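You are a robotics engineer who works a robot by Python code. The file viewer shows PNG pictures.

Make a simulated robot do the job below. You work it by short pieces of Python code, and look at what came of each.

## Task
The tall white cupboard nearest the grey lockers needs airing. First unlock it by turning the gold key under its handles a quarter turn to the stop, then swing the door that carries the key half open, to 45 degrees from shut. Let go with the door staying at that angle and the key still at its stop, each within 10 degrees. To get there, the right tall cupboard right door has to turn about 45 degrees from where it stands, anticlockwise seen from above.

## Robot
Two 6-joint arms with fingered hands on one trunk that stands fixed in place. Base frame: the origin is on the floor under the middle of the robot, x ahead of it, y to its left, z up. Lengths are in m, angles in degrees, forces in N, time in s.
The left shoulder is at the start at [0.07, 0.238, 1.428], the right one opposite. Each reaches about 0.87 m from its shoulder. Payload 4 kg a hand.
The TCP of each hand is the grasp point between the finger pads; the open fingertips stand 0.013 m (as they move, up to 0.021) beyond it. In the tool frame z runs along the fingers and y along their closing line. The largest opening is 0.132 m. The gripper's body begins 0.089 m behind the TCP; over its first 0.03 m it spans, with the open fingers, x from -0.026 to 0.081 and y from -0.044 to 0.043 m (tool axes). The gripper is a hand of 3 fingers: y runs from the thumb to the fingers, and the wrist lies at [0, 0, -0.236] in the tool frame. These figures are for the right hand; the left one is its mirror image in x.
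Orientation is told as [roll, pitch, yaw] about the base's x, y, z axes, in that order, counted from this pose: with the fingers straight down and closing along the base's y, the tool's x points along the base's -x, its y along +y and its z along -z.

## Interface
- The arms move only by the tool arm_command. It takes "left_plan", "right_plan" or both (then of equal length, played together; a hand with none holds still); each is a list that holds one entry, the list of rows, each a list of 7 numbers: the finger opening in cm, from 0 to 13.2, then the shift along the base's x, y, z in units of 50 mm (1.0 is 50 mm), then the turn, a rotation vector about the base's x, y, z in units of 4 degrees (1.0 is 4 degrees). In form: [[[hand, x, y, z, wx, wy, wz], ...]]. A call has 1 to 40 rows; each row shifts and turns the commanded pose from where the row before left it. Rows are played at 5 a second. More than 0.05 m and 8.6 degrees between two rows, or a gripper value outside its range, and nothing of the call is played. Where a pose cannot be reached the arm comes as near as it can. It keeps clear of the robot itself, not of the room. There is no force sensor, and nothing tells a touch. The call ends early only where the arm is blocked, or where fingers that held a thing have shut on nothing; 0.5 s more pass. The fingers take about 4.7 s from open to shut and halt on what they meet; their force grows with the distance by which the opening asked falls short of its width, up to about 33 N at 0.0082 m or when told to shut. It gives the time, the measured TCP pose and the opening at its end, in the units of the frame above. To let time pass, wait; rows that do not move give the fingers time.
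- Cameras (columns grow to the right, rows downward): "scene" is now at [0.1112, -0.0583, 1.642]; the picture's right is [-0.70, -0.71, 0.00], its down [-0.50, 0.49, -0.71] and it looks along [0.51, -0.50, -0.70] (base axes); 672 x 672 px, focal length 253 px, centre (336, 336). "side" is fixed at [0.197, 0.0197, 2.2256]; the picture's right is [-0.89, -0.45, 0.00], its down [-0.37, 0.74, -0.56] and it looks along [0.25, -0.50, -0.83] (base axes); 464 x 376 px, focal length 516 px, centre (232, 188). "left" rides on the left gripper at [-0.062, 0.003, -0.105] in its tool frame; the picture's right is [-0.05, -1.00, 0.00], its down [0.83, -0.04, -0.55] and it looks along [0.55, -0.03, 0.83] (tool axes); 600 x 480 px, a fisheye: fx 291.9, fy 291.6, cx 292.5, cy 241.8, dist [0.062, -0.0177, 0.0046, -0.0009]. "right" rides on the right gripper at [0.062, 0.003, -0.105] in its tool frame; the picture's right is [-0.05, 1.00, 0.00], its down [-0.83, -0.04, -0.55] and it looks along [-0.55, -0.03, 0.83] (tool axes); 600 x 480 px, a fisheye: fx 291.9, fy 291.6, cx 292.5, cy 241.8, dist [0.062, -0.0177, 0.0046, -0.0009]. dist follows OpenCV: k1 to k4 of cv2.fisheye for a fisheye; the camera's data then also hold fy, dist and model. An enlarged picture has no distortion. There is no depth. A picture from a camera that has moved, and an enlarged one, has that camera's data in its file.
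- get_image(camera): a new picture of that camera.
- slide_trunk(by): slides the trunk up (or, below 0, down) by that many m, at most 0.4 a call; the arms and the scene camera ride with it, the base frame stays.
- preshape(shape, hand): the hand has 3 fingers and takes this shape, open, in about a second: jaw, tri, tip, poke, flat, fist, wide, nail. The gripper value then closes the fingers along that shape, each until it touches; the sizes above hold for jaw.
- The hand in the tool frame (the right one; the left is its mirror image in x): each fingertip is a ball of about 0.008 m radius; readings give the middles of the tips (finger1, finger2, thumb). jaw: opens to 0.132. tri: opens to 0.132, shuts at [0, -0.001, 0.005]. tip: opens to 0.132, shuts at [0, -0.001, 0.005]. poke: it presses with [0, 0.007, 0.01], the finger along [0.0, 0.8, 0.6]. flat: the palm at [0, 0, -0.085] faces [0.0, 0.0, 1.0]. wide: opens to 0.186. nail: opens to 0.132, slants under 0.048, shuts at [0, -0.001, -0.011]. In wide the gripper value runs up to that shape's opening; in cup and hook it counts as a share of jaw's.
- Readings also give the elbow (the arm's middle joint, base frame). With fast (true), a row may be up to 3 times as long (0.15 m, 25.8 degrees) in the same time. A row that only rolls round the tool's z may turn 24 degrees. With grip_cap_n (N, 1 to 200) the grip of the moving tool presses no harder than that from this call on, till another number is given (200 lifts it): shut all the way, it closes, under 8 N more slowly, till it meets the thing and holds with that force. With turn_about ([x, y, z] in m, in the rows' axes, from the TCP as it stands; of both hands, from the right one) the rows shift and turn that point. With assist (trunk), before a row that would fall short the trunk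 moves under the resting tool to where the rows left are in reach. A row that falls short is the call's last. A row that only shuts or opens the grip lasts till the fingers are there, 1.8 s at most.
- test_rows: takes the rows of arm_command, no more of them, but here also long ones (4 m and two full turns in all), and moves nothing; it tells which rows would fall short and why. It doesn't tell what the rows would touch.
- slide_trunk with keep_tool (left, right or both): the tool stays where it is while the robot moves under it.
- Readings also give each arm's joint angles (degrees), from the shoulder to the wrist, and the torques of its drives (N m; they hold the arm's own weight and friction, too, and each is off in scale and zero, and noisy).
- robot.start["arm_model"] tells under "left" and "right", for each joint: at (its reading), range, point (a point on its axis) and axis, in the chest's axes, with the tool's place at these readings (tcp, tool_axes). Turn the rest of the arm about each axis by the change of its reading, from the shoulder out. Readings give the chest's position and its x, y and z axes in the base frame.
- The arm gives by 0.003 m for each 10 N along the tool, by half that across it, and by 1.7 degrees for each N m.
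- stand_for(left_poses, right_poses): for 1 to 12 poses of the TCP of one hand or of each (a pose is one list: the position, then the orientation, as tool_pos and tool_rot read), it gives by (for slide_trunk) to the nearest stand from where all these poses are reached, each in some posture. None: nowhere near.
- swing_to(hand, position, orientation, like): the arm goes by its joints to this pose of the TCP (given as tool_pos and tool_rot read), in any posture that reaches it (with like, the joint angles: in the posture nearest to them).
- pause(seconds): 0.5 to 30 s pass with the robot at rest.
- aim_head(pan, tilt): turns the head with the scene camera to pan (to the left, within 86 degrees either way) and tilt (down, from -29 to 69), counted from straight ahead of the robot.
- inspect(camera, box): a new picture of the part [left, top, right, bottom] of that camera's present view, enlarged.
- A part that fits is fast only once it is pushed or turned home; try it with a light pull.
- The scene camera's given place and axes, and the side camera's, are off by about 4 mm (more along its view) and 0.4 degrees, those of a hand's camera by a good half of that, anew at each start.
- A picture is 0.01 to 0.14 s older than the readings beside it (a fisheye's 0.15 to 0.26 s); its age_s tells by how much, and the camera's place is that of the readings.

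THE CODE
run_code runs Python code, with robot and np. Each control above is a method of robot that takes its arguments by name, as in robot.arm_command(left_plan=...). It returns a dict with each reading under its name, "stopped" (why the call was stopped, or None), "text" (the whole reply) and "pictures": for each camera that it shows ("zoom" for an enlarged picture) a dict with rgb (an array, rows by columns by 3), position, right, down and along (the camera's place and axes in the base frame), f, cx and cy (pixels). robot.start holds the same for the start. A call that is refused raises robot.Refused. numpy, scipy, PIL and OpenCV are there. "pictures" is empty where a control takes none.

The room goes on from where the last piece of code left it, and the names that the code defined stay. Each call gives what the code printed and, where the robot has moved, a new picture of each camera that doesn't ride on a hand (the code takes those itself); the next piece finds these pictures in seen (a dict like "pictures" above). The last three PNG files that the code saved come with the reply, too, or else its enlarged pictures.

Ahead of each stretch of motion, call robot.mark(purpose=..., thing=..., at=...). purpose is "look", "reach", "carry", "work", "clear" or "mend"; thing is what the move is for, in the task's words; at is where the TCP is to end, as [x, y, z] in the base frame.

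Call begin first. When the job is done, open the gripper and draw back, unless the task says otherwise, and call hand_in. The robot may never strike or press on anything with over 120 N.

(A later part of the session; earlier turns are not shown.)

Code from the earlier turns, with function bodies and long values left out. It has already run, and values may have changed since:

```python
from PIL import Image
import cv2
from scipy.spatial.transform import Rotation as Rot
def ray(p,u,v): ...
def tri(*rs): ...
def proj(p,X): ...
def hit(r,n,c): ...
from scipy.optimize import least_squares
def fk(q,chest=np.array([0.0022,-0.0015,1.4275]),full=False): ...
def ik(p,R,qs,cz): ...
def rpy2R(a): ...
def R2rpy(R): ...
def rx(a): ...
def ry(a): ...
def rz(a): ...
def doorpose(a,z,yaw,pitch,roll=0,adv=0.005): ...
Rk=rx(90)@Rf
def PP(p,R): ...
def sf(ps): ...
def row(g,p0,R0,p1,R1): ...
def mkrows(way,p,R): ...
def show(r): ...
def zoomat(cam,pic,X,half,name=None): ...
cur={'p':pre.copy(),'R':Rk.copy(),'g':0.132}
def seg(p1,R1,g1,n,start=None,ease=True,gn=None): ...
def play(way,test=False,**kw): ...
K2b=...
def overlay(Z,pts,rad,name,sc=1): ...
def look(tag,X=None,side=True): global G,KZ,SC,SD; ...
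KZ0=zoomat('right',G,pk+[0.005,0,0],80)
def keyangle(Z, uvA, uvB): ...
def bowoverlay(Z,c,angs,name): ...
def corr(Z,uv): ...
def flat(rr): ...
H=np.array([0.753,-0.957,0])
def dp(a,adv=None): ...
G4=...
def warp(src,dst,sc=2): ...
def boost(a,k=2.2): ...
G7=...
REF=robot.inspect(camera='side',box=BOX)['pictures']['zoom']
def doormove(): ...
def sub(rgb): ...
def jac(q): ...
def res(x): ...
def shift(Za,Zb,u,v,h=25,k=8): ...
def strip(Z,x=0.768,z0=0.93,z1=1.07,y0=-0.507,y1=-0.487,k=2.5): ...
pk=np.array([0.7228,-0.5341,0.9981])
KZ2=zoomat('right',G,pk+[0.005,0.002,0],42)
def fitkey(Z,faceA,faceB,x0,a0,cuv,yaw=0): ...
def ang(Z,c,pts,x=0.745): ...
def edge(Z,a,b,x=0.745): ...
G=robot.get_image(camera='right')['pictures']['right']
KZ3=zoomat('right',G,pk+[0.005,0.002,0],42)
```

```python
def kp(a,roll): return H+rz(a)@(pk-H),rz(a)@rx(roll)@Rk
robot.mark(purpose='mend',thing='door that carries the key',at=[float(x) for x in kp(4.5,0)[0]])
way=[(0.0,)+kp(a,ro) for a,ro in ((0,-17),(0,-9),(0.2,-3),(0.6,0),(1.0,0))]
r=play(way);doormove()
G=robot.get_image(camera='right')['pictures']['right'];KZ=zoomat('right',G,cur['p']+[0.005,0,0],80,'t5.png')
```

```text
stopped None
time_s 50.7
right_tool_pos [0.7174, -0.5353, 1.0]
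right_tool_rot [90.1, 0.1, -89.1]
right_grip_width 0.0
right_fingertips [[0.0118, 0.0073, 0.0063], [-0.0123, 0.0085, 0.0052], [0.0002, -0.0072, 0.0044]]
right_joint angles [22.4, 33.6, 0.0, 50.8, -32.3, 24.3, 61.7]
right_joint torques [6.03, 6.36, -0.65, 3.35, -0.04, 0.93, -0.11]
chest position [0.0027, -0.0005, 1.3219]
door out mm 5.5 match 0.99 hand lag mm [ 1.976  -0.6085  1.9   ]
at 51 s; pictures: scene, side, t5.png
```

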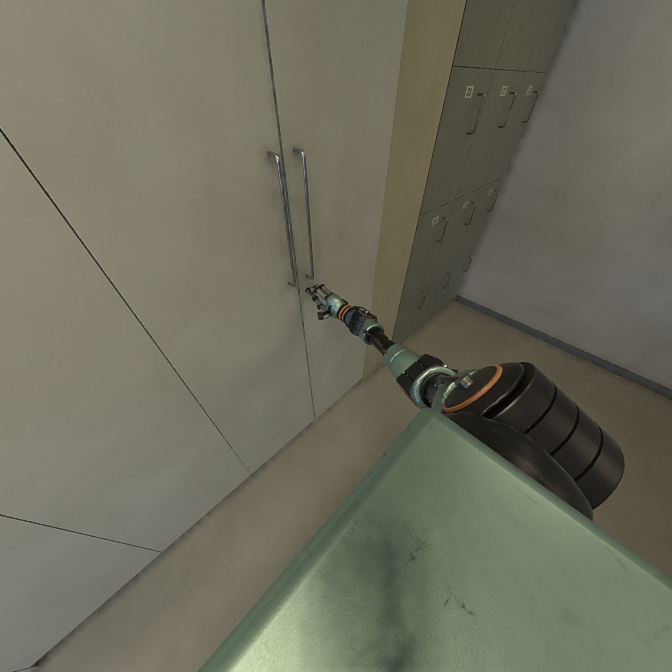

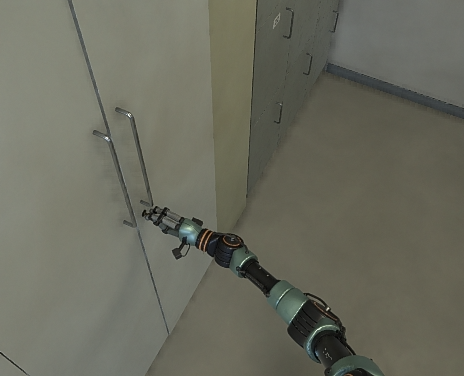

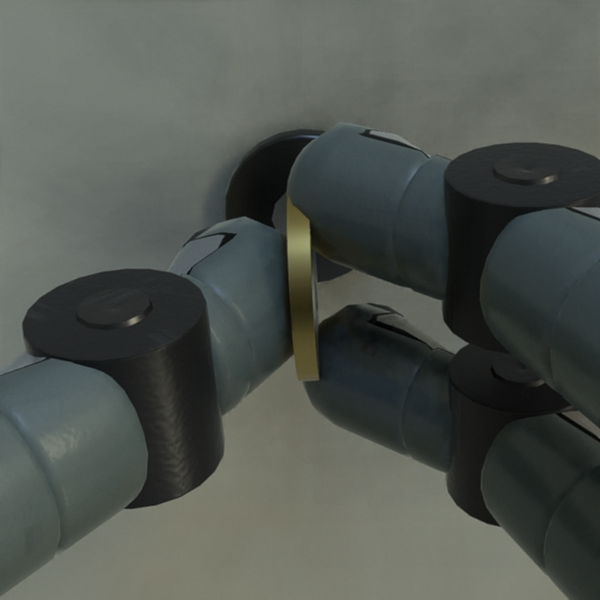

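```python
AJ=4.6
way=[(0.0,)+kp(a,0) for a in (1.5,2.3,3.2,4.0,AJ)]
r=play(way);out=doormove()
G=robot.get_image(camera='right')['pictures']['right'];KZ=zoomat('right',G,cur['p']+[0.005,0,0],80,'t6.png');Image.fromarray(G['rgb']).save('t7.png')
sc=robot.get_image(camera='scene')['pictures']['scene'];SC=zoomat('scene',sc,[0.72,-0.51,1.0],28);Image.fromarray(boost(SC['rgb'],1.5)).save('t8.png')
```

```text
stopped None
time_s 52.1
right_tool_pos [0.6897, -0.5379, 0.9997]
right_tool_rot [90.1, -0.2, -85.8]
right_grip_width 0.0
right_fingertips [[0.0118, 0.0073, 0.0063], [-0.0125, 0.0066, 0.0037], [0.0002, -0.0072, 0.0044]]
right_joint angles [17.1, 37.1, 0.0, 54.9, -30.6, 27.4, 64.0]
right_joint torques [6.53, 6.93, -0.53, 3.3, -0.1, 0.78, -0.19]
chest position [0.0027, -0.0007, 1.321]
door out mm 35.4 match 0.91 hand lag mm [ 0.7188 -0.0158  1.6   ]
at 52 s; pictures: scene, side, t6.png, t7.png, t8.png
```

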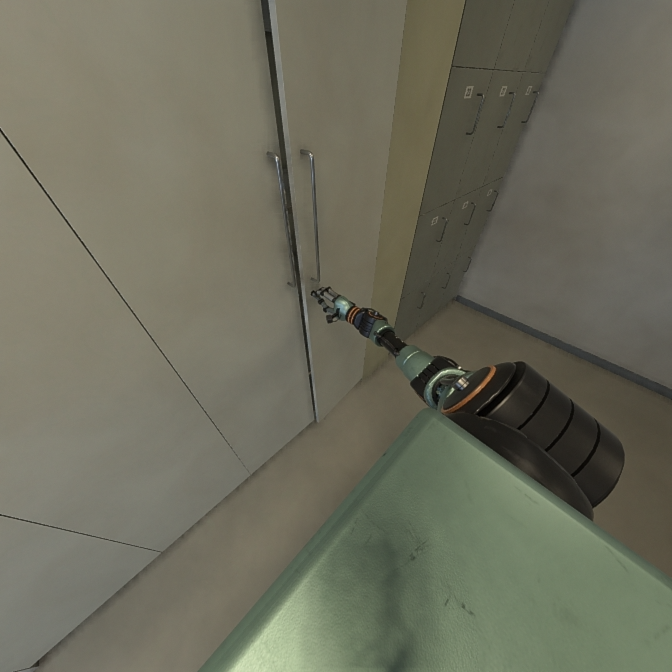

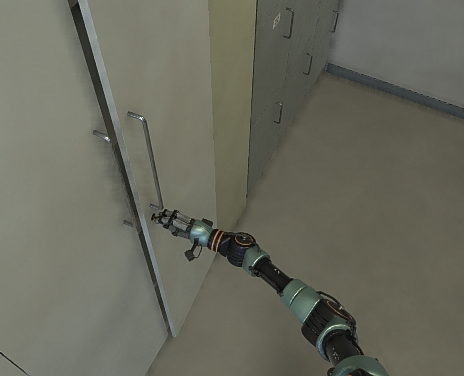

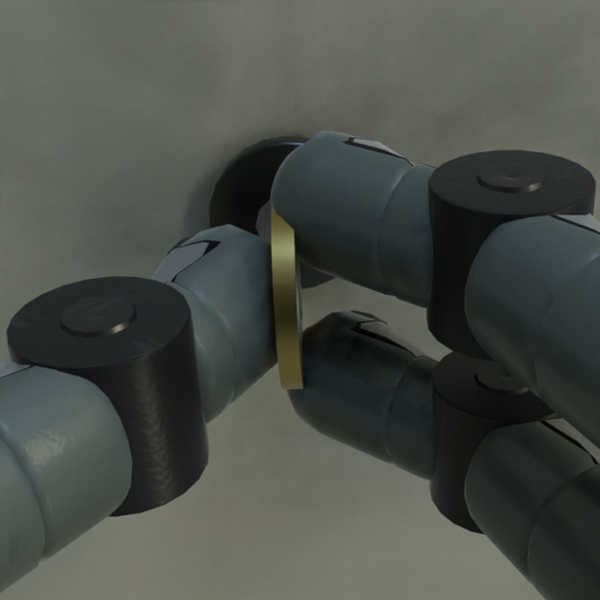

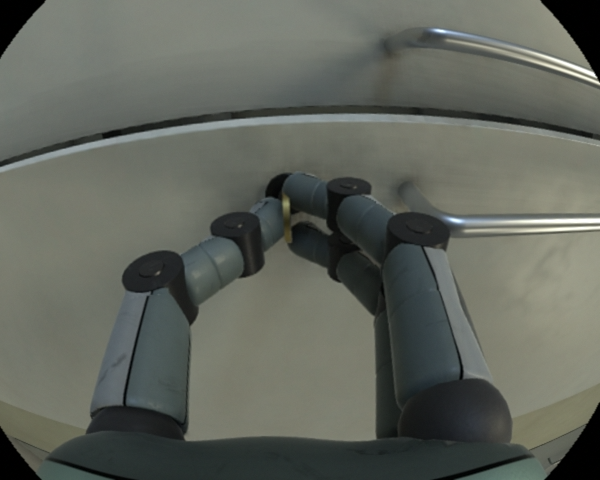

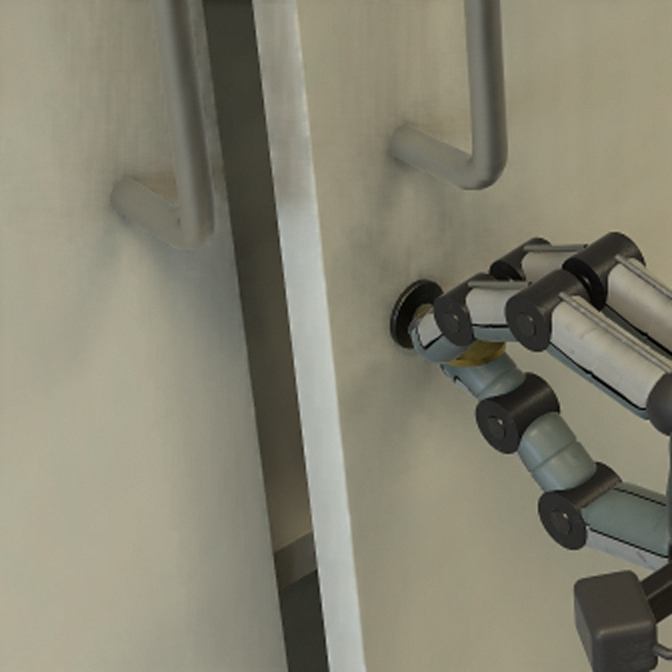

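```python
way=[(0.0,)+kp(AJ,ro) for ro in (4,10,18,26,34,42,50,58,66,74,82,89,95,100,103)]
t=play(way,test=True)
if 'every row' in t:
    robot.mark(purpose='work',thing='gold key',at=[float(x) for x in way[-1][1]])
    r=play(way);out=doormove()
    G=robot.get_image(camera='right')['pictures']['right']
    KZ4=zoomat('right',G,cur['p']+[0.005,0,0.002],42);Image.fromarray(boost(KZ4['rgb'],1.6)).save('kz4.png');Image.fromarray(G['rgb']).save('t7.png')
    sc=robot.get_image(camera='scene')['pictures']['scene'];SC=zoomat('scene',sc,[0.72,-0.51,1.0],28);Image.fromarray(boost(SC['rgb'],1.5)).save('t8.png')
```

```text
every row is in reach
right fingertips at the last pose, as now bent (base frame): [[0.696, -0.547, 1.008], [0.694, -0.541, 0.985], [0.692, -0.531, 1.0]]
stopped None
time_s 55.4
right_tool_pos [0.6904, -0.535, 0.9967]
right_tool_rot [-90.6, 77.3, 94.3]
right_grip_width 0.0
right_fingertips [[0.0123, 0.0019, 0.0037], [-0.0112, 0.0006, 0.0035], [-0.0002, -0.0053, 0.0032]]
right_joint angles [17.2, 36.9, 0.0, 54.5, -30.7, 28.3, 166.6]
right_joint torques [10.41, 12.94, -0.3, 4.46, 0.91, -0.43, 0.02]
chest position [0.0046, 0.0003, 1.3211]
door out mm 35.4 match 0.91 hand lag mm [ 1.4188  2.8842 -1.4   ]
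at 55 s; pictures: scene, side, kz4.png, t7.png, t8.png
```

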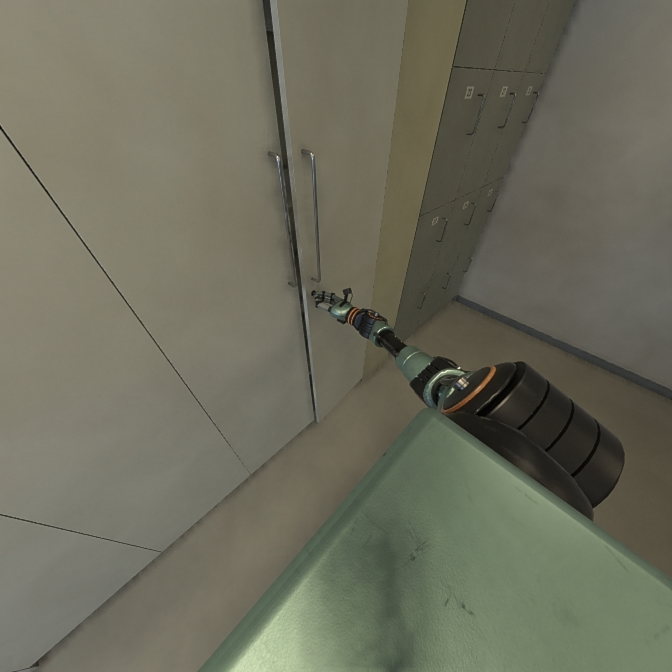

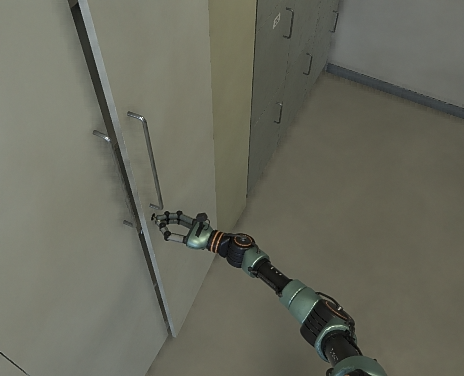

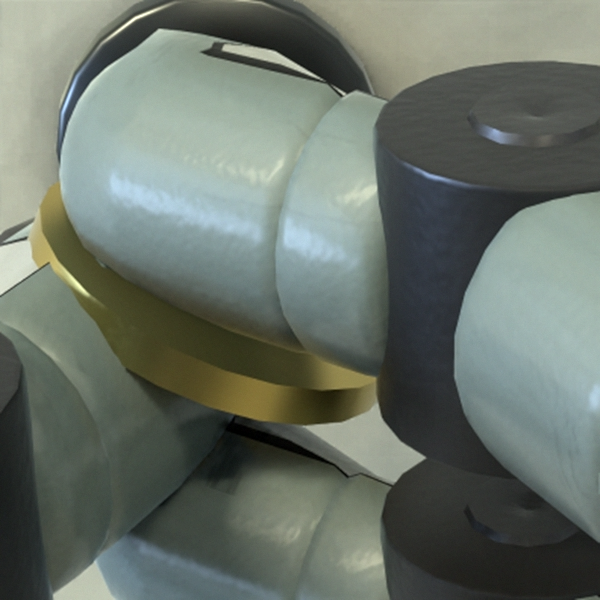

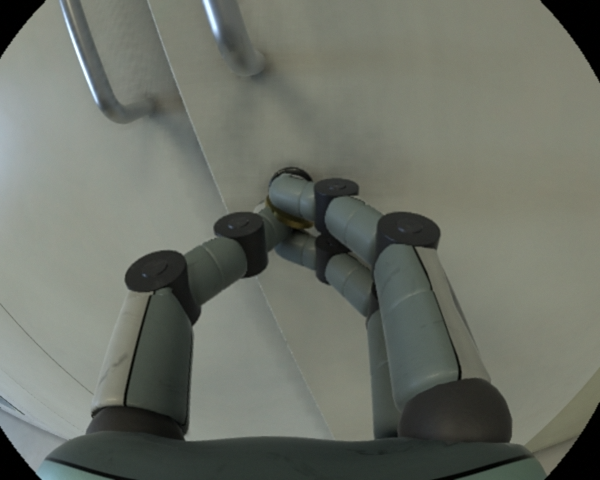

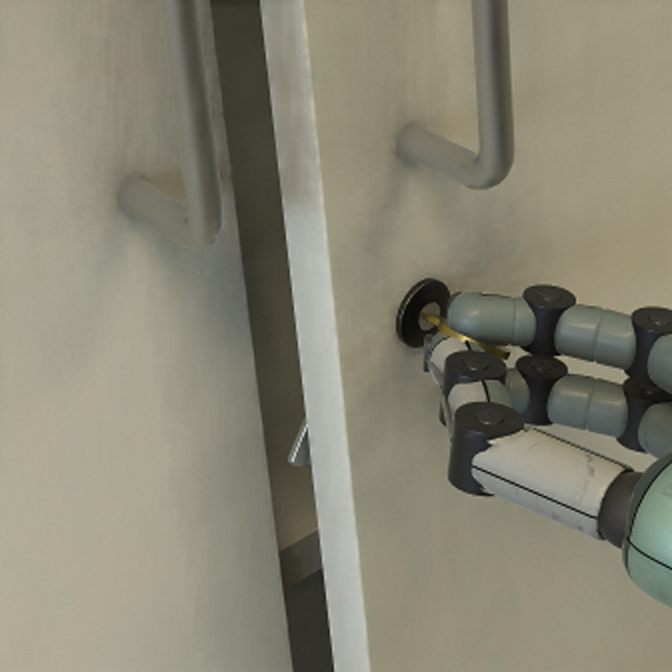

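```python
for x0 in (0.690,0.693):
    print(fitkey(KZ4,[(31,240),(130,368),(200,403),(280,422),(340,421),(377,403)],[(39,213),(50,245),(135,338),(200,368),(280,387),(340,390),(376,380)],x0,35,(210,290),yaw=4.7))
KZ5=zoomat('right',G,cur['p']+[0.005,0.003,0.002],60);Image.fromarray(boost(KZ5['rgb'],1.6)).save('kz5.png')
sd=robot.get_image(camera='side')['pictures']['side'];SD=zoomat('side',sd,cur['p']+[0.012,0,0],28);Image.fromarray(boost(cv2.resize(SD['rgb'],None,fx=2,fy=2,interpolation=cv2.INTER_CUBIC),1.5)).save('sd5.png')
print({k:v for k,v in SD.items() if k in('f','cx','cy')})
```

```text
(array([-0.5348,  1.0042, 33.739 ]), array([0.5798, 5.0057, 0.8177, 0.0997, 1.4536, 8.8102, 1.1219, 7.0601,
       5.7398, 6.2197, 4.0939, 2.7813, 2.3895]))
(array([-0.5337,  1.0026, 35.5976]), array([1.1772, 4.2365, 1.1356, 0.8354, 0.9381, 3.6234, 0.0806, 5.2855,
       5.6819, 4.87  , 1.7288, 0.8624, 2.1488]))
{'f': 3468.1, 'cx': 715.4, 'cy': -20.1}
at 55 s; pictures: kz5.png, sd5.png
```

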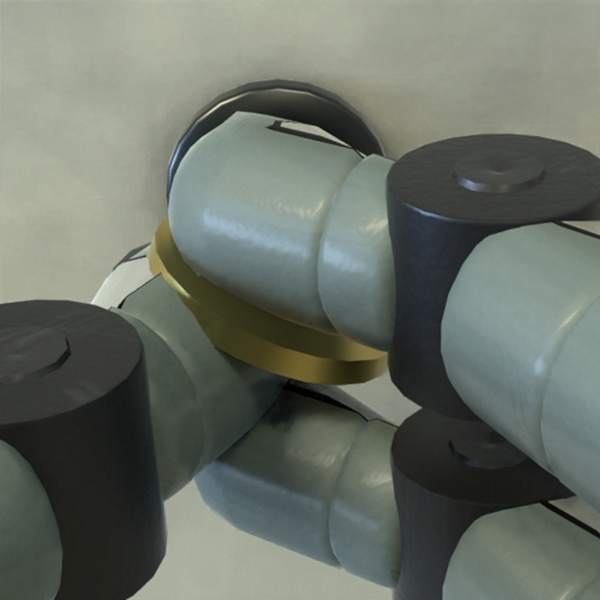

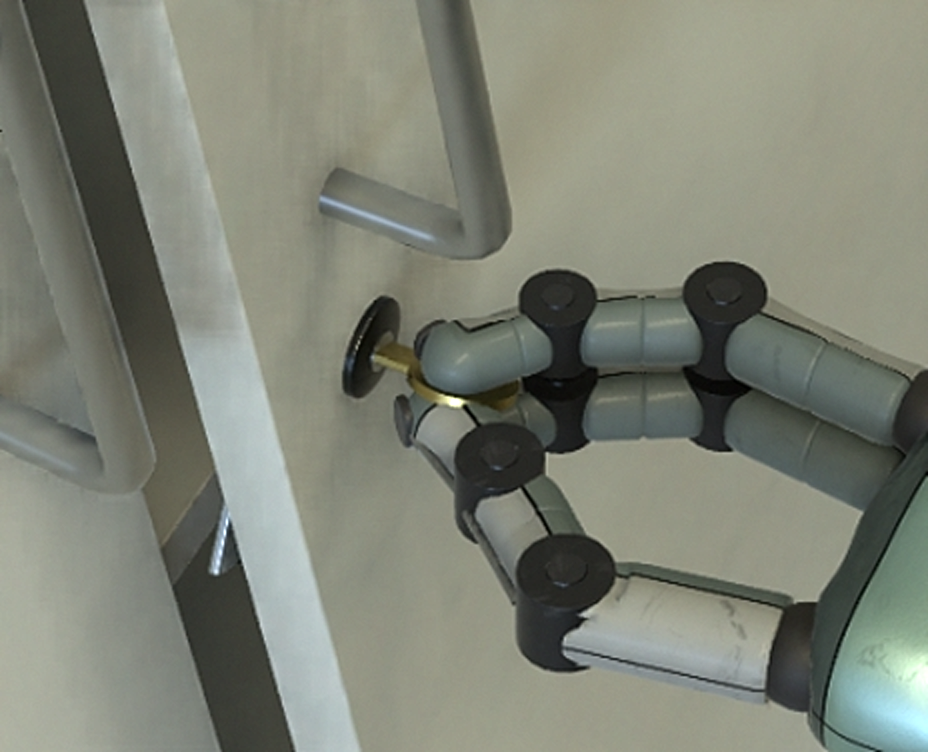

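```python
robot.mark(purpose='mend',thing='gold key',at=[float(x) for x in cur['p']])
way=[(0.027,)+kp(AJ,103)]+[(g_,)+kp(AJ,ro) for g_,ro in ((0.027,97),(0.027,86),(0.027,72),(0.027,58),(0.023,46),(0.019,39),(0.016,36))]
r=play(way);out=doormove()
G=robot.get_image(camera='right')['pictures']['right']
look('g11')
```

```text
stopped None
time_s 58.2
right_tool_pos [0.6879, -0.5377, 0.9979]
right_tool_rot [89.9, 35.9, -85.4]
right_grip_width 0.0174
right_fingertips [[0.0119, 0.0146, 0.0053], [-0.0114, 0.0168, 0.0045], [0.0003, -0.0155, 0.0024]]
right_joint angles [17.2, 37.2, 0.0, 54.5, -31.4, 28.1, 100.7]
right_joint torques [8.14, 8.21, -0.64, 3.89, 0.16, 0.46, 0.05]
chest position [0.0029, 0.0004, 1.3205]
door out mm 22.1 match 0.95 hand lag mm [-1.0812  0.1842 -0.2   ]
at 58 s; pictures: scene, side, g11a.png, g11b.png, g11c.png
```

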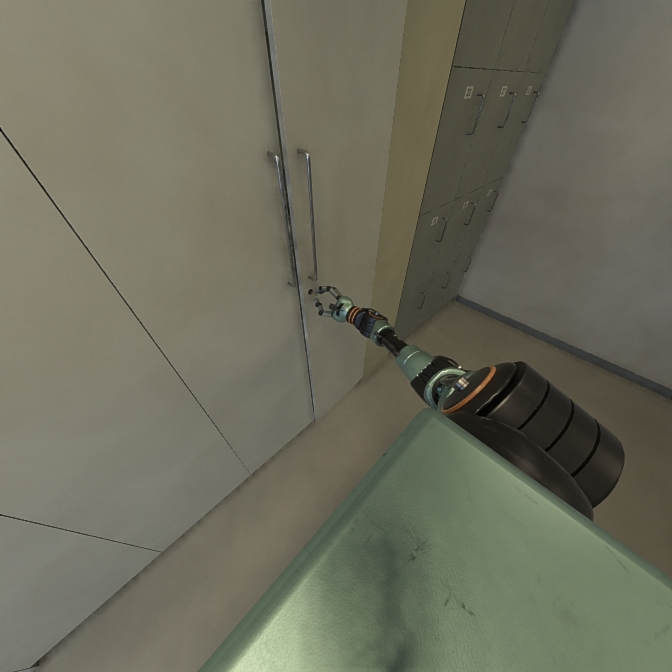

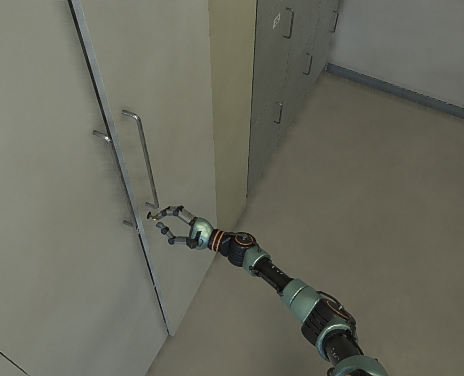

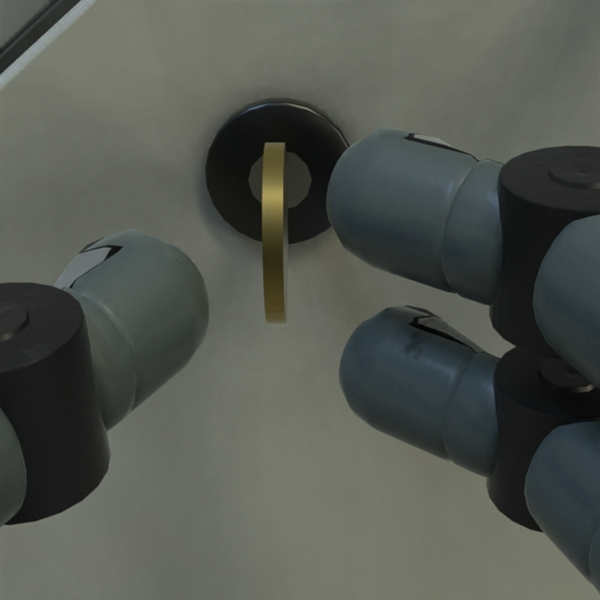

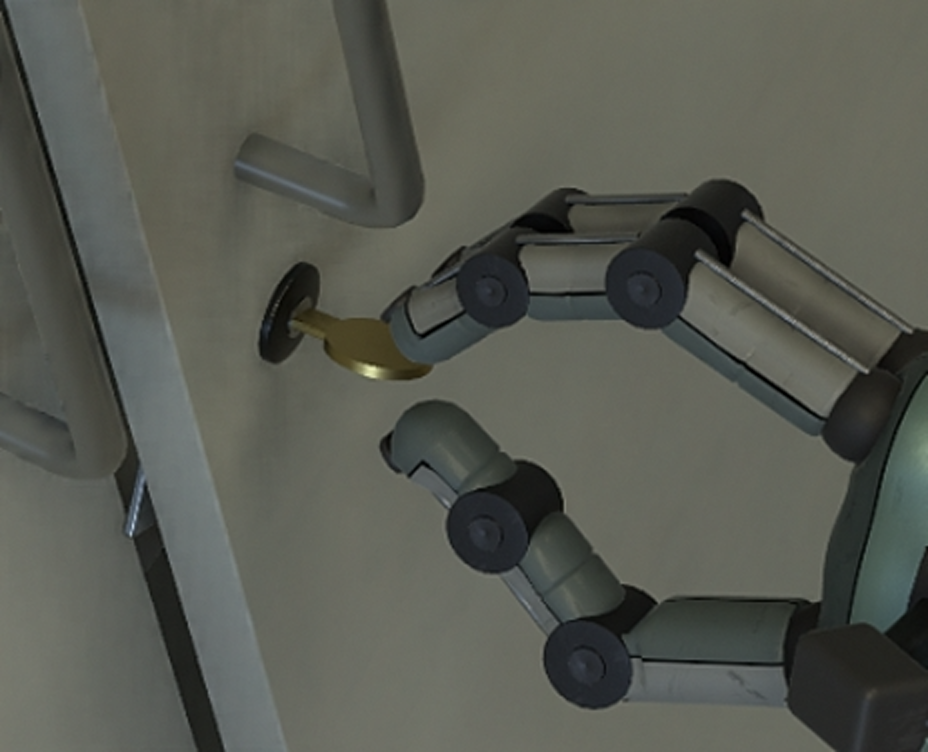

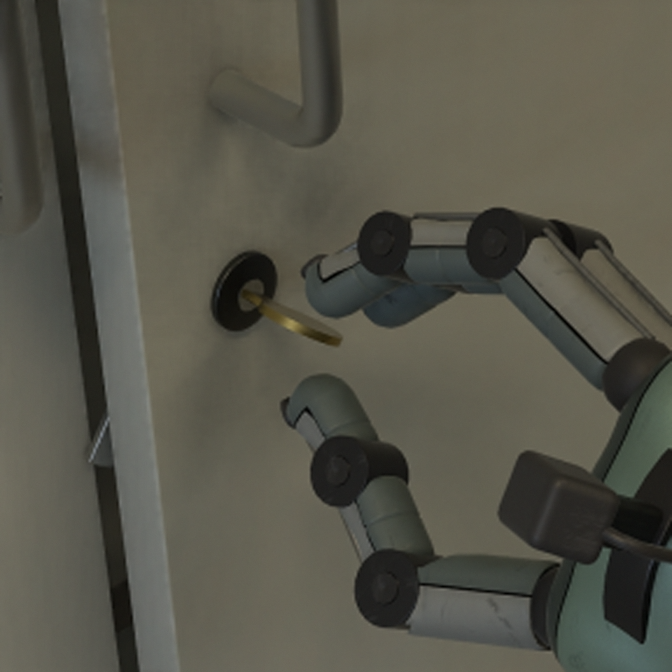

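```python
out=doormove()
G=robot.get_image(camera='right')['pictures']['right']
KB=[230,150,350,270]
KZ6=robot.inspect(camera='right',box=KB)['pictures']['zoom'];Image.fromarray(boost(KZ6['rgb'],1.5)).save('kz6.png')
CT=np.array([0.062,0.003,-0.105])
def bowtool(Z,A,Bv,rr,D=0.0232):
    o,a=ray(Z,*A);_,b=ray(Z,*Bv);d=a+b;d/=np.linalg.norm(d)
    X=o+d*D/2/np.sin(np.arccos(a@b)/2)
    Rt=rpy2R(rr['right_tool_rot']);return Rt.T@(X-np.array(rr['right_tool_pos'])),X
print('now',bowtool(KZ,(275,142),(275.5,323),r))
c_=rz(-3)@(ray(KZ,275,142)[1]-ray(KZ,275.5,323)[1]);print('angle',np.degrees(np.arctan2(c_[2],c_[1])))
print('first grip',bowtool(KZ0,(286.5,201),(297,393.5),{'right_tool_pos':[0.723,-0.5344,0.9984],'right_tool_rot':[90.1,0.1,-89.9]}))
Image.fromarray(boost(warp(KZ0,KZ6,1),1.5)).save('kz0w.png')
```

```text
door out mm 22.1 match 0.95 hand lag mm [-1.0812  0.1842 -0.2   ]
now (array([ 0.0037, -0.0028,  0.0182]), array([ 0.7057, -0.5316,  0.9978]))
angle 38.20127998584181
first grip (array([ 0.0025, -0.0014,  0.0037]), array([ 0.7267, -0.5319,  0.997 ]))
at 58 s; pictures: kz6.png, kz0w.png
```

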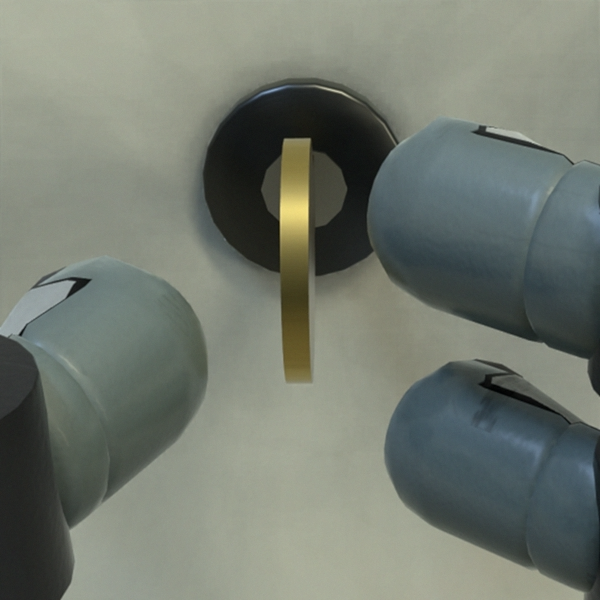

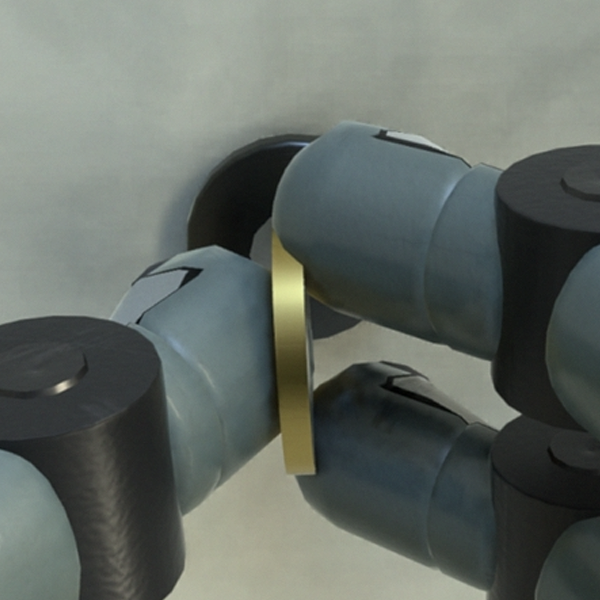

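```python
A0_=np.array([0.7027,-0.5355,0.9982]);A0a=3.0;BIAS=0.0017
def kq(a,roll):
    R=rz(a)@rx(roll)@Rk
    return H+rz(a-A0a)@(A0_-H)+BIAS*R[:,0],R
robot.mark(purpose='reach',thing='gold key',at=[float(x) for x in kq(3,38)[0]])
way=seg(*kq(3,38),0.016,3)+[(0.0,)+kq(3,38)]*2
r=play(way,grip_cap_n=22);doormove()
KZ6=robot.inspect(camera='right',box=KB)['pictures']['zoom'];Image.fromarray(boost(KZ6['rgb'],1.5)).save('kz6.png')
sd=robot.get_image(camera='side')['pictures']['side'];SD=zoomat('side',sd,cur['p']+[0.012,0,0],28);Image.fromarray(boost(cv2.resize(SD['rgb'],None,fx=2,fy=2,interpolation=cv2.INTER_CUBIC),1.5)).save('sd5.png')
```

```text
stopped None
time_s 60.4
right_tool_pos [0.704, -0.533, 0.9988]
right_tool_rot [90.0, 37.7, -86.8]
right_grip_width 0.0013
right_fingertips [[0.0117, 0.0079, 0.0058], [-0.0126, 0.01, 0.005], [-0.0006, -0.0052, 0.0029]]
right_joint angles [19.8, 35.3, 0.0, 53.1, -32.7, 26.2, 101.7]
right_joint torques [7.03, 7.33, -0.39, 3.49, 0.08, 0.47, -0.09]
chest position [0.0034, 0.0004, 1.3205]
door out mm 22.1 match 0.95 hand lag mm [ 1.3701  1.1622 -0.4466]
at 60 s; pictures: scene, side, kz6.png, sd5.png
```

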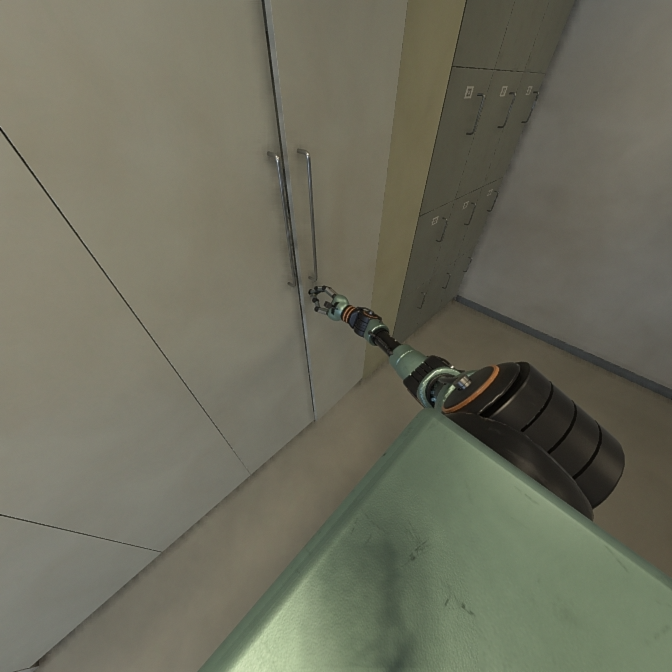

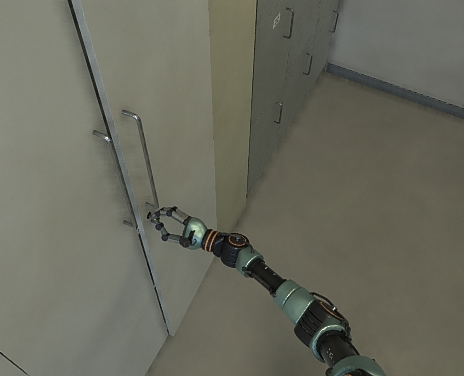

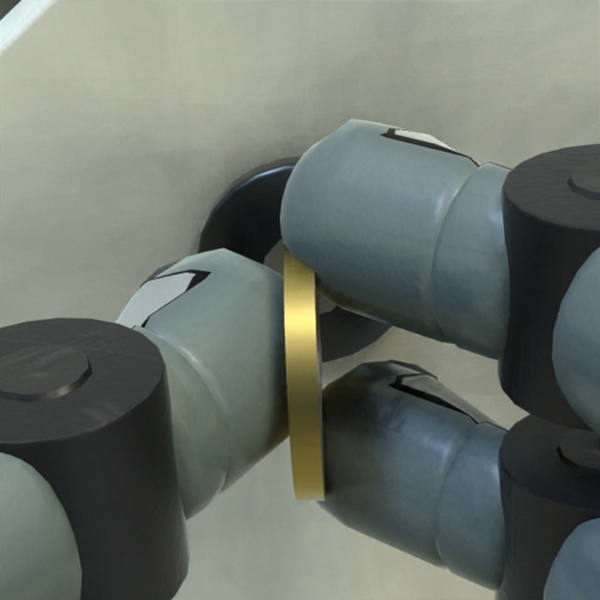

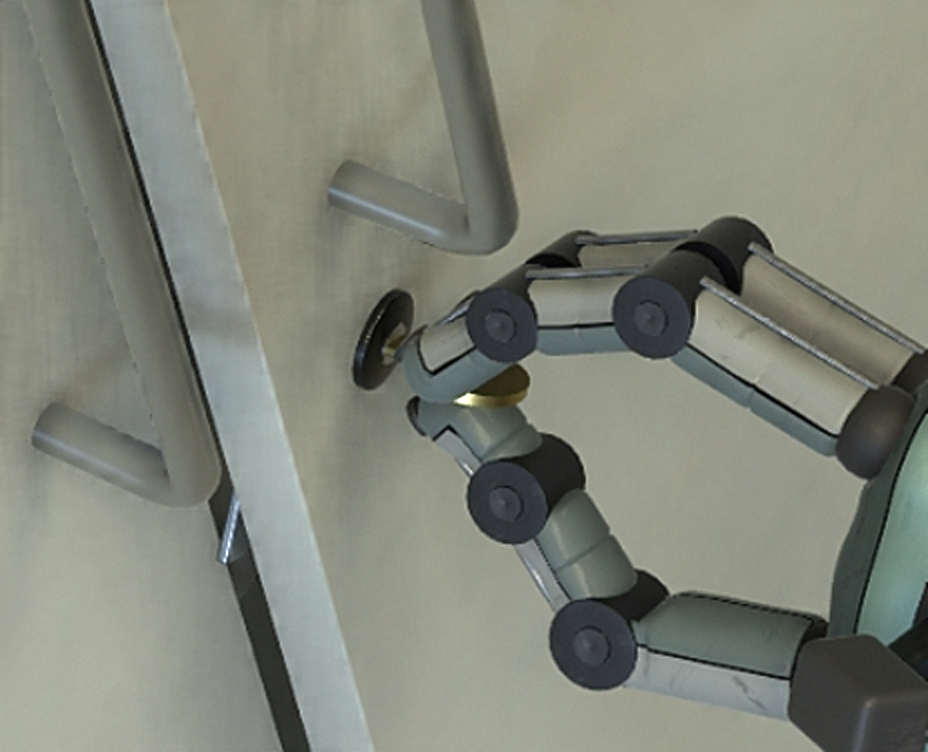

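```python
way=[(0.0,)+kq(a,ro) for a,ro in ((3.3,39),(3.6,42),(3.7,48),(3.7,56),(3.7,64),(3.7,72),(3.7,80),(3.7,88),(3.7,95),(3.7,100),(3.7,103))]
t=play(way,test=True)
if 'every row' in t:
    robot.mark(purpose='work',thing='gold key',at=[float(x) for x in way[-1][1]])
    r=play(way);out=doormove()
    KZ7=robot.inspect(camera='right',box=KB)['pictures']['zoom'];Image.fromarray(boost(KZ7['rgb'],1.5)).save('kz7.png')
    sc=robot.get_image(camera='scene')['pictures']['scene'];SC=zoomat('scene',sc,[0.72,-0.51,1.0],28);Image.fromarray(boost(SC['rgb'],1.5)).save('t8.png')
```

```text
every row is in reach
right fingertips at the last pose, as now bent (base frame): [[0.703, -0.546, 1.01], [0.703, -0.542, 0.986], [0.7, -0.531, 1.001]]
stopped None
time_s 63.1
right_tool_pos [0.6984, -0.5355, 1.0011]
right_tool_rot [-90.0, 77.3, 93.6]
right_grip_width 0.0018
right_fingertips [[0.0116, 0.0064, 0.0043], [-0.0124, 0.0097, 0.005], [0.0011, -0.0063, 0.0032]]
right_joint angles [18.5, 36.3, 0.0, 54.3, -32.2, 26.4, 167.5]
right_joint torques [6.39, 8.05, -0.29, 2.05, 0.2, 0.0, 0.24]
chest position [0.0023, 0.0013, 1.321]
door out mm 28.7 match 0.93 hand lag mm [0.821  1.0276 1.2436]
at 63 s; pictures: scene, side, kz7.png, t8.png
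```

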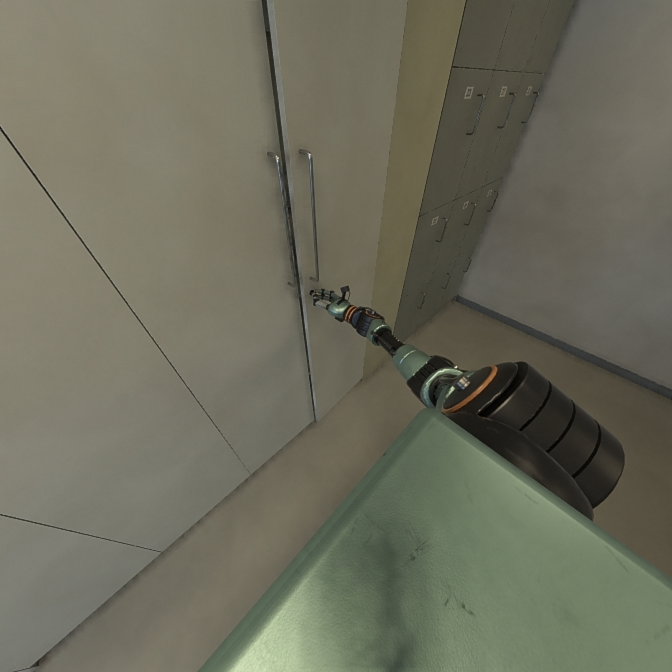

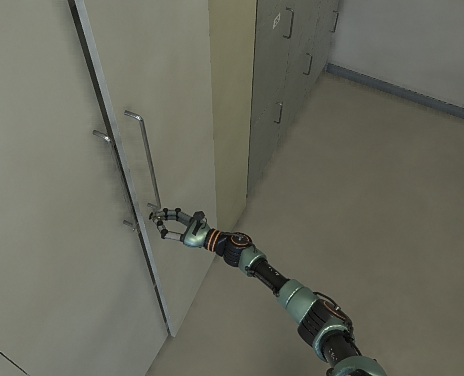

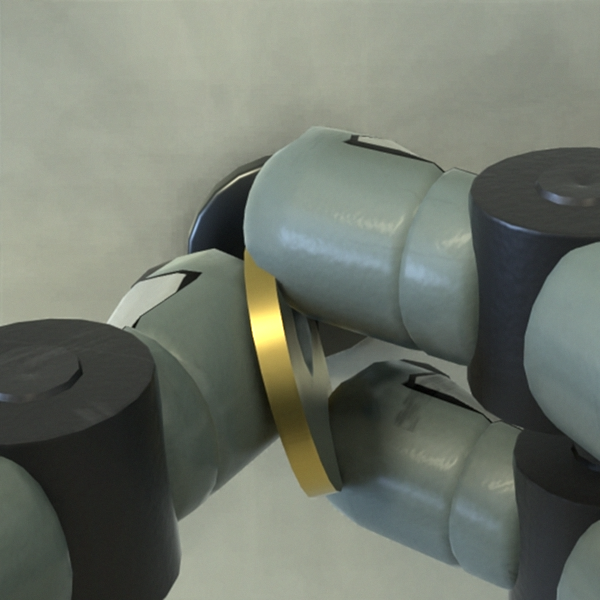

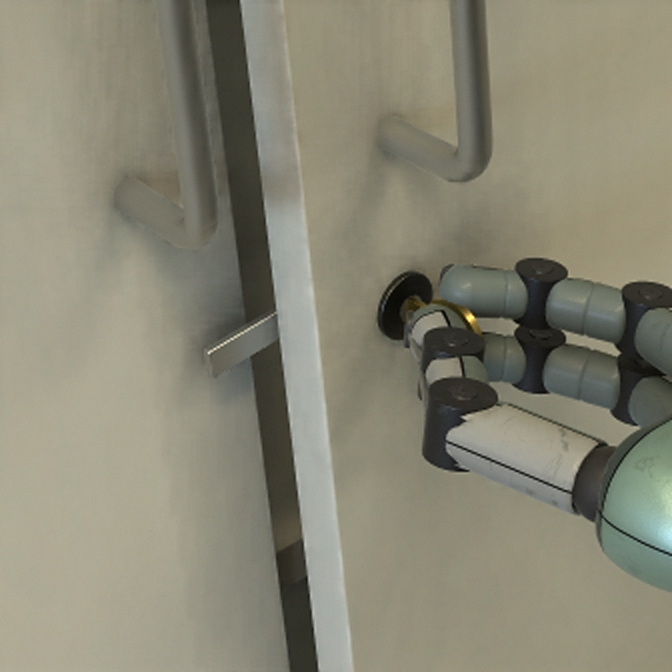

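```python
print(fitkey(KZ7,[(244,255),(249,315),(261,370),(280,437),(296,478),(308,497)],[(276,280),(284,335),(297,390),(311,435),(328,475),(339,491)],0.701,90,(290,365),yaw=3.8))
robot.mark(purpose='clear',thing='gold key',at=[float(x) for x in kq(3,100)[0]])
r=play([(0.0,)+kq(3.3,102),(0.0,)+kq(3.05,100),(0.016,)+kq(3.05,100)])
out=doormove();a_now=np.degrees(np.arcsin(out/1000/0.4235));print(a_now)
hb=np.array([0.714,-0.5328,0]);ADV=0.005
ph,Rh=dp(a_now)
pA,RA=cur['p'],cur['R']
w1=[(0.022,pA+[-0.001,0,0.002],kq(3,97)[1]),(0.028,pA+[-0.003,0,0.007],kq(3,94)[1]),(0.032,pA+[-0.005,0,0.016],kq(3,91.5)[1])]
st=w1[-1];rv=Rot.from_matrix(Rh@st[2].T).as_rotvec()
w2=[(g_,st[1]+(ph-st[1])*u,Rot.from_rotvec(rv*u).as_matrix()@st[2]) for g_,u in ((0.034,0.14),(0.034,0.3),(0.034,0.47),(0.034,0.64),(0.034,0.79),(0.031,0.91),(0.027,1.0))]
t=play(w1+w2,test=True)
if 'every row' in t and 18<out<30:
    robot.mark(purpose='reach',thing='handle of the door that carries the key',at=[float(x) for x in ph])
    r=play(w1+w2);doormove()
    G=robot.get_image(camera='right')['pictures']['right'];Image.fromarray(G['rgb']).save('r8.png')
```

```text
(array([-0.5326,  1.0014, 89.9824]), array([1.6131, 1.1328, 0.3409, 0.5134, 0.897 , 1.6011, 1.8289, 0.5806,
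       0.4064, 0.8438, 1.8846, 0.126 ]))
stopped None
time_s 64.6
right_tool_pos [0.7025, -0.5347, 0.9995]
right_tool_rot [-89.5, 80.1, 93.5]
right_grip_width 0.0162
right_fingertips [[0.0117, 0.0155, 0.0046], [-0.0114, 0.0156, 0.0051], [0.0, -0.0162, 0.0041]]
right_joint angles [19.4, 35.6, 0.0, 53.5, -32.7, 26.1, 164.3]
right_joint torques [8.13, 8.63, -0.72, 4.7, 0.18, 0.41, -0.1]
chest position [0.0016, -0.0011, 1.3208]
door out mm 22.1 match 0.95 hand lag mm [ 0.1521  1.1388 -0.3742]
2.985373253272753
every row is in reach
right fingertips at the last pose, as now bent (base frame): [[0.695, -0.551, 1.114], [0.701, -0.553, 1.091], [0.704, -0.521, 1.102]]
stopped None
time_s 67.1
right_tool_pos [0.698, -0.5349, 1.1021]
right_tool_rot [179.6, 76.1, -12.2]
right_grip_width 0.0259
right_fingertips [[0.0115, 0.0171, 0.0028], [-0.0112, 0.0167, 0.0036], [-0.0004, -0.0189, 0.0023]]
right_joint angles [13.7, 34.7, 0.0, 73.2, 43.0, 14.3, 80.2]
right_joint torques [8.09, 8.2, -0.64, 4.15, -0.16, 1.03, 0.04]
chest position [0.0016, -0.0008, 1.3208]
door out mm 22.1 match 0.95 hand lag mm [1.2928 1.5081 0.8904]
at 67 s; pictures: scene, side, r8.png
```

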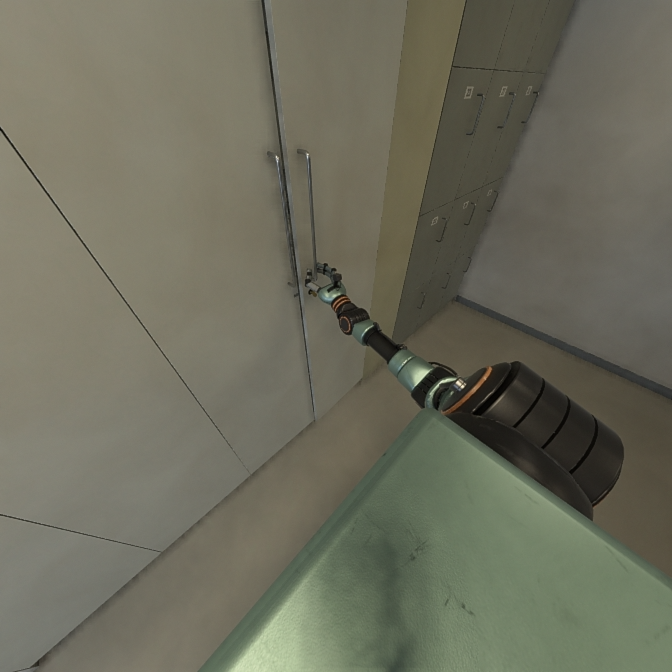

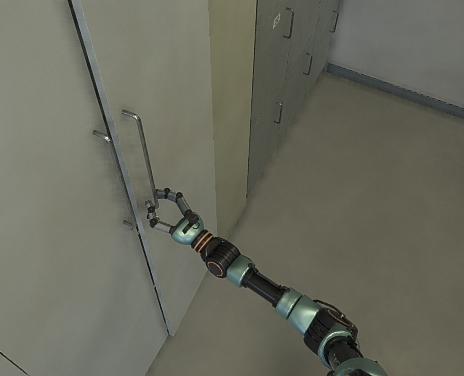

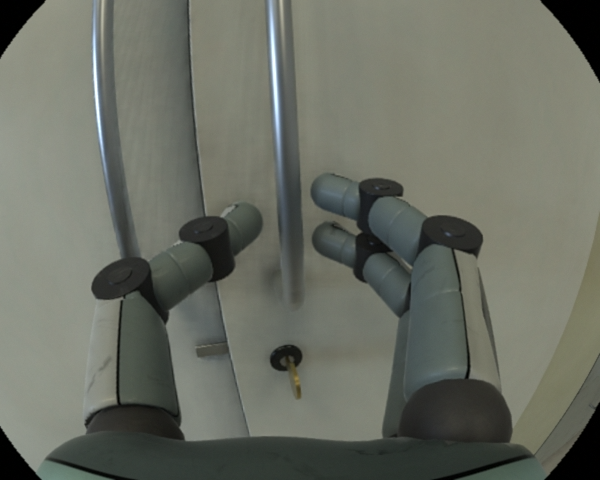

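```python
r=play([(0.0,)+dp(a_now)],grip_cap_n=25)
robot.mark(purpose='work',thing='door that carries the key',at=[float(x) for x in dp(44.4)[0]])
way=[(0.0,)+dp(a) for a in (3.4,4.3,5.7,7.5,9.6,11.8,14,16.2,18.3,20.1,21.4,22)]
r=play(way);print('lag',(np.array(r['right_tool_pos'])-cur['p'])*1000)
G=robot.get_image(camera='right')['pictures']['right'];Image.fromarray(G['rgb']).save('r9.png')
```

```text
stopped None
time_s 69.0
right_tool_pos [0.6967, -0.536, 1.1013]
right_tool_rot [-179.9, 76.2, -11.8]
right_grip_width 0.0001
right_fingertips [[0.0118, 0.0025, 0.0032], [-0.012, 0.0012, 0.0014], [0.0001, -0.0006, -0.0005]]
right_joint angles [13.8, 34.8, 0.0, 73.1, 42.7, 14.3, 80.6]
right_joint torques [7.96, 7.14, -0.22, 4.39, -0.24, 1.11, -0.02]
chest position [0.0015, -0.0016, 1.3208]
stopped None
time_s 72.0
right_tool_pos [0.5639, -0.5777, 1.1004]
right_tool_rot [-179.6, 76.1, 2.1]
right_grip_width 0.0001
right_fingertips [[0.0124, 0.0034, 0.0044], [-0.0121, 0.004, 0.0034], [0.0, -0.0021, 0.0008]]
right_joint angles [-19.3, 63.3, 0.0, 83.5, 52.8, 37.0, 102.2]
right_joint torques [4.09, 10.41, -0.28, 1.92, -0.19, 0.94, -0.09]
chest position [0.0022, -0.0016, 1.3212]
lag [ 1.1183  0.4797 -0.8096]
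at 72 s; pictures: scene, side, r9.png
```

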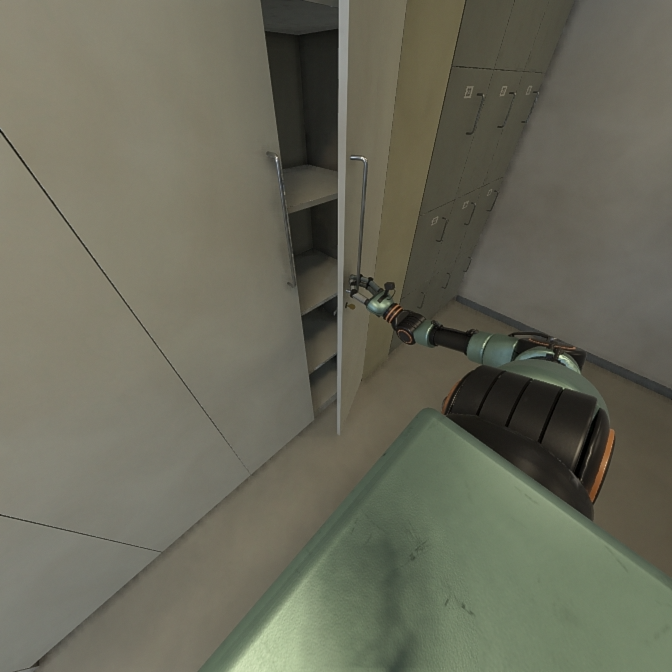

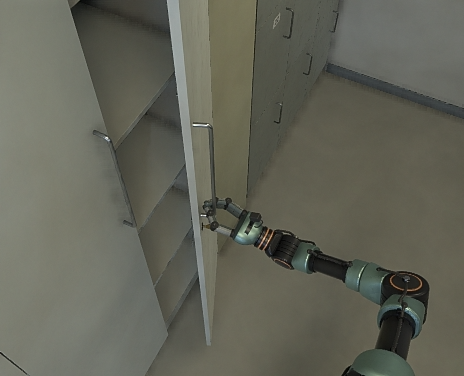

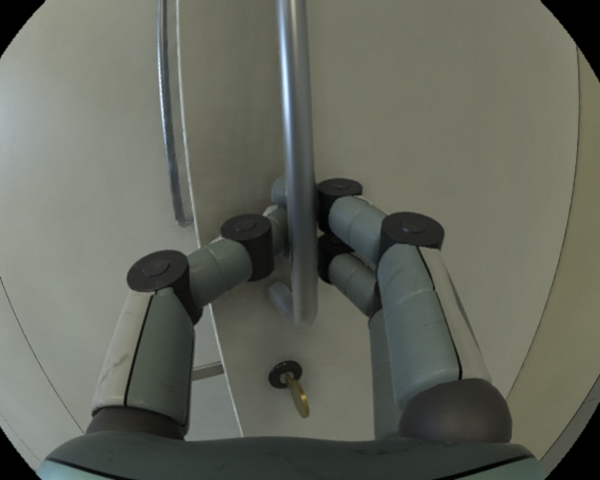

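```python
G8=dict(G); 
lock_now=hit(corr(G,(285.5,374)),[0,0,1],0.998)
lock_0=hit(corr(G4,(284.5,353.5)),[0,0,1],0.998);lock_7=hit(corr(G7,(286,361)),[0,0,1],0.998)
print(lock_now,lock_0,lock_7)
def bar(Gx,v,uL,uR):
    a=flat(corr(Gx,(uL,v)));b=flat(corr(Gx,(uR,v)));d=a[1]+b[1];d/=np.linalg.norm(d);return a[0]+d*0.005/np.sin(np.arccos(a[1]@b[1])/2)
print(bar(G,100,282,311),bar(G7,100,270,296),bar(G4,100,268,292.5))
sd=seen['side'];sc=seen['scene']
ZA=robot.inspect(camera='side',box=[150,220,290,360])['pictures']['zoom'];Image.fromarray(boost(cv2.resize(ZA['rgb'],None,fx=2,fy=2,interpolation=cv2.INTER_CUBIC),1.5)).save('za.png')
ZB=robot.inspect(camera='scene',box=[290,345,400,455])['pictures']['zoom'];Image.fromarray(boost(ZB['rgb'],1.5)).save('zb.png')
ZC=robot.inspect(camera='side',box=[165,90,235,160])['pictures']['zoom'];Image.fromarray(boost(np.hstack([REF['rgb'],ZC['rgb']]),1.5)).save('zc.png')
```

```text
[ 0.578  -0.5664  0.998 ] [ 0.7491 -0.5306  0.998 ] [ 0.7493 -0.5306  0.998 ]
[ 0.5504 -0.581   0.    ] [ 0.7192 -0.5317  0.    ] [ 0.719  -0.5321  0.    ]
at 72 s; pictures: za.png, zb.png, zc.png
```

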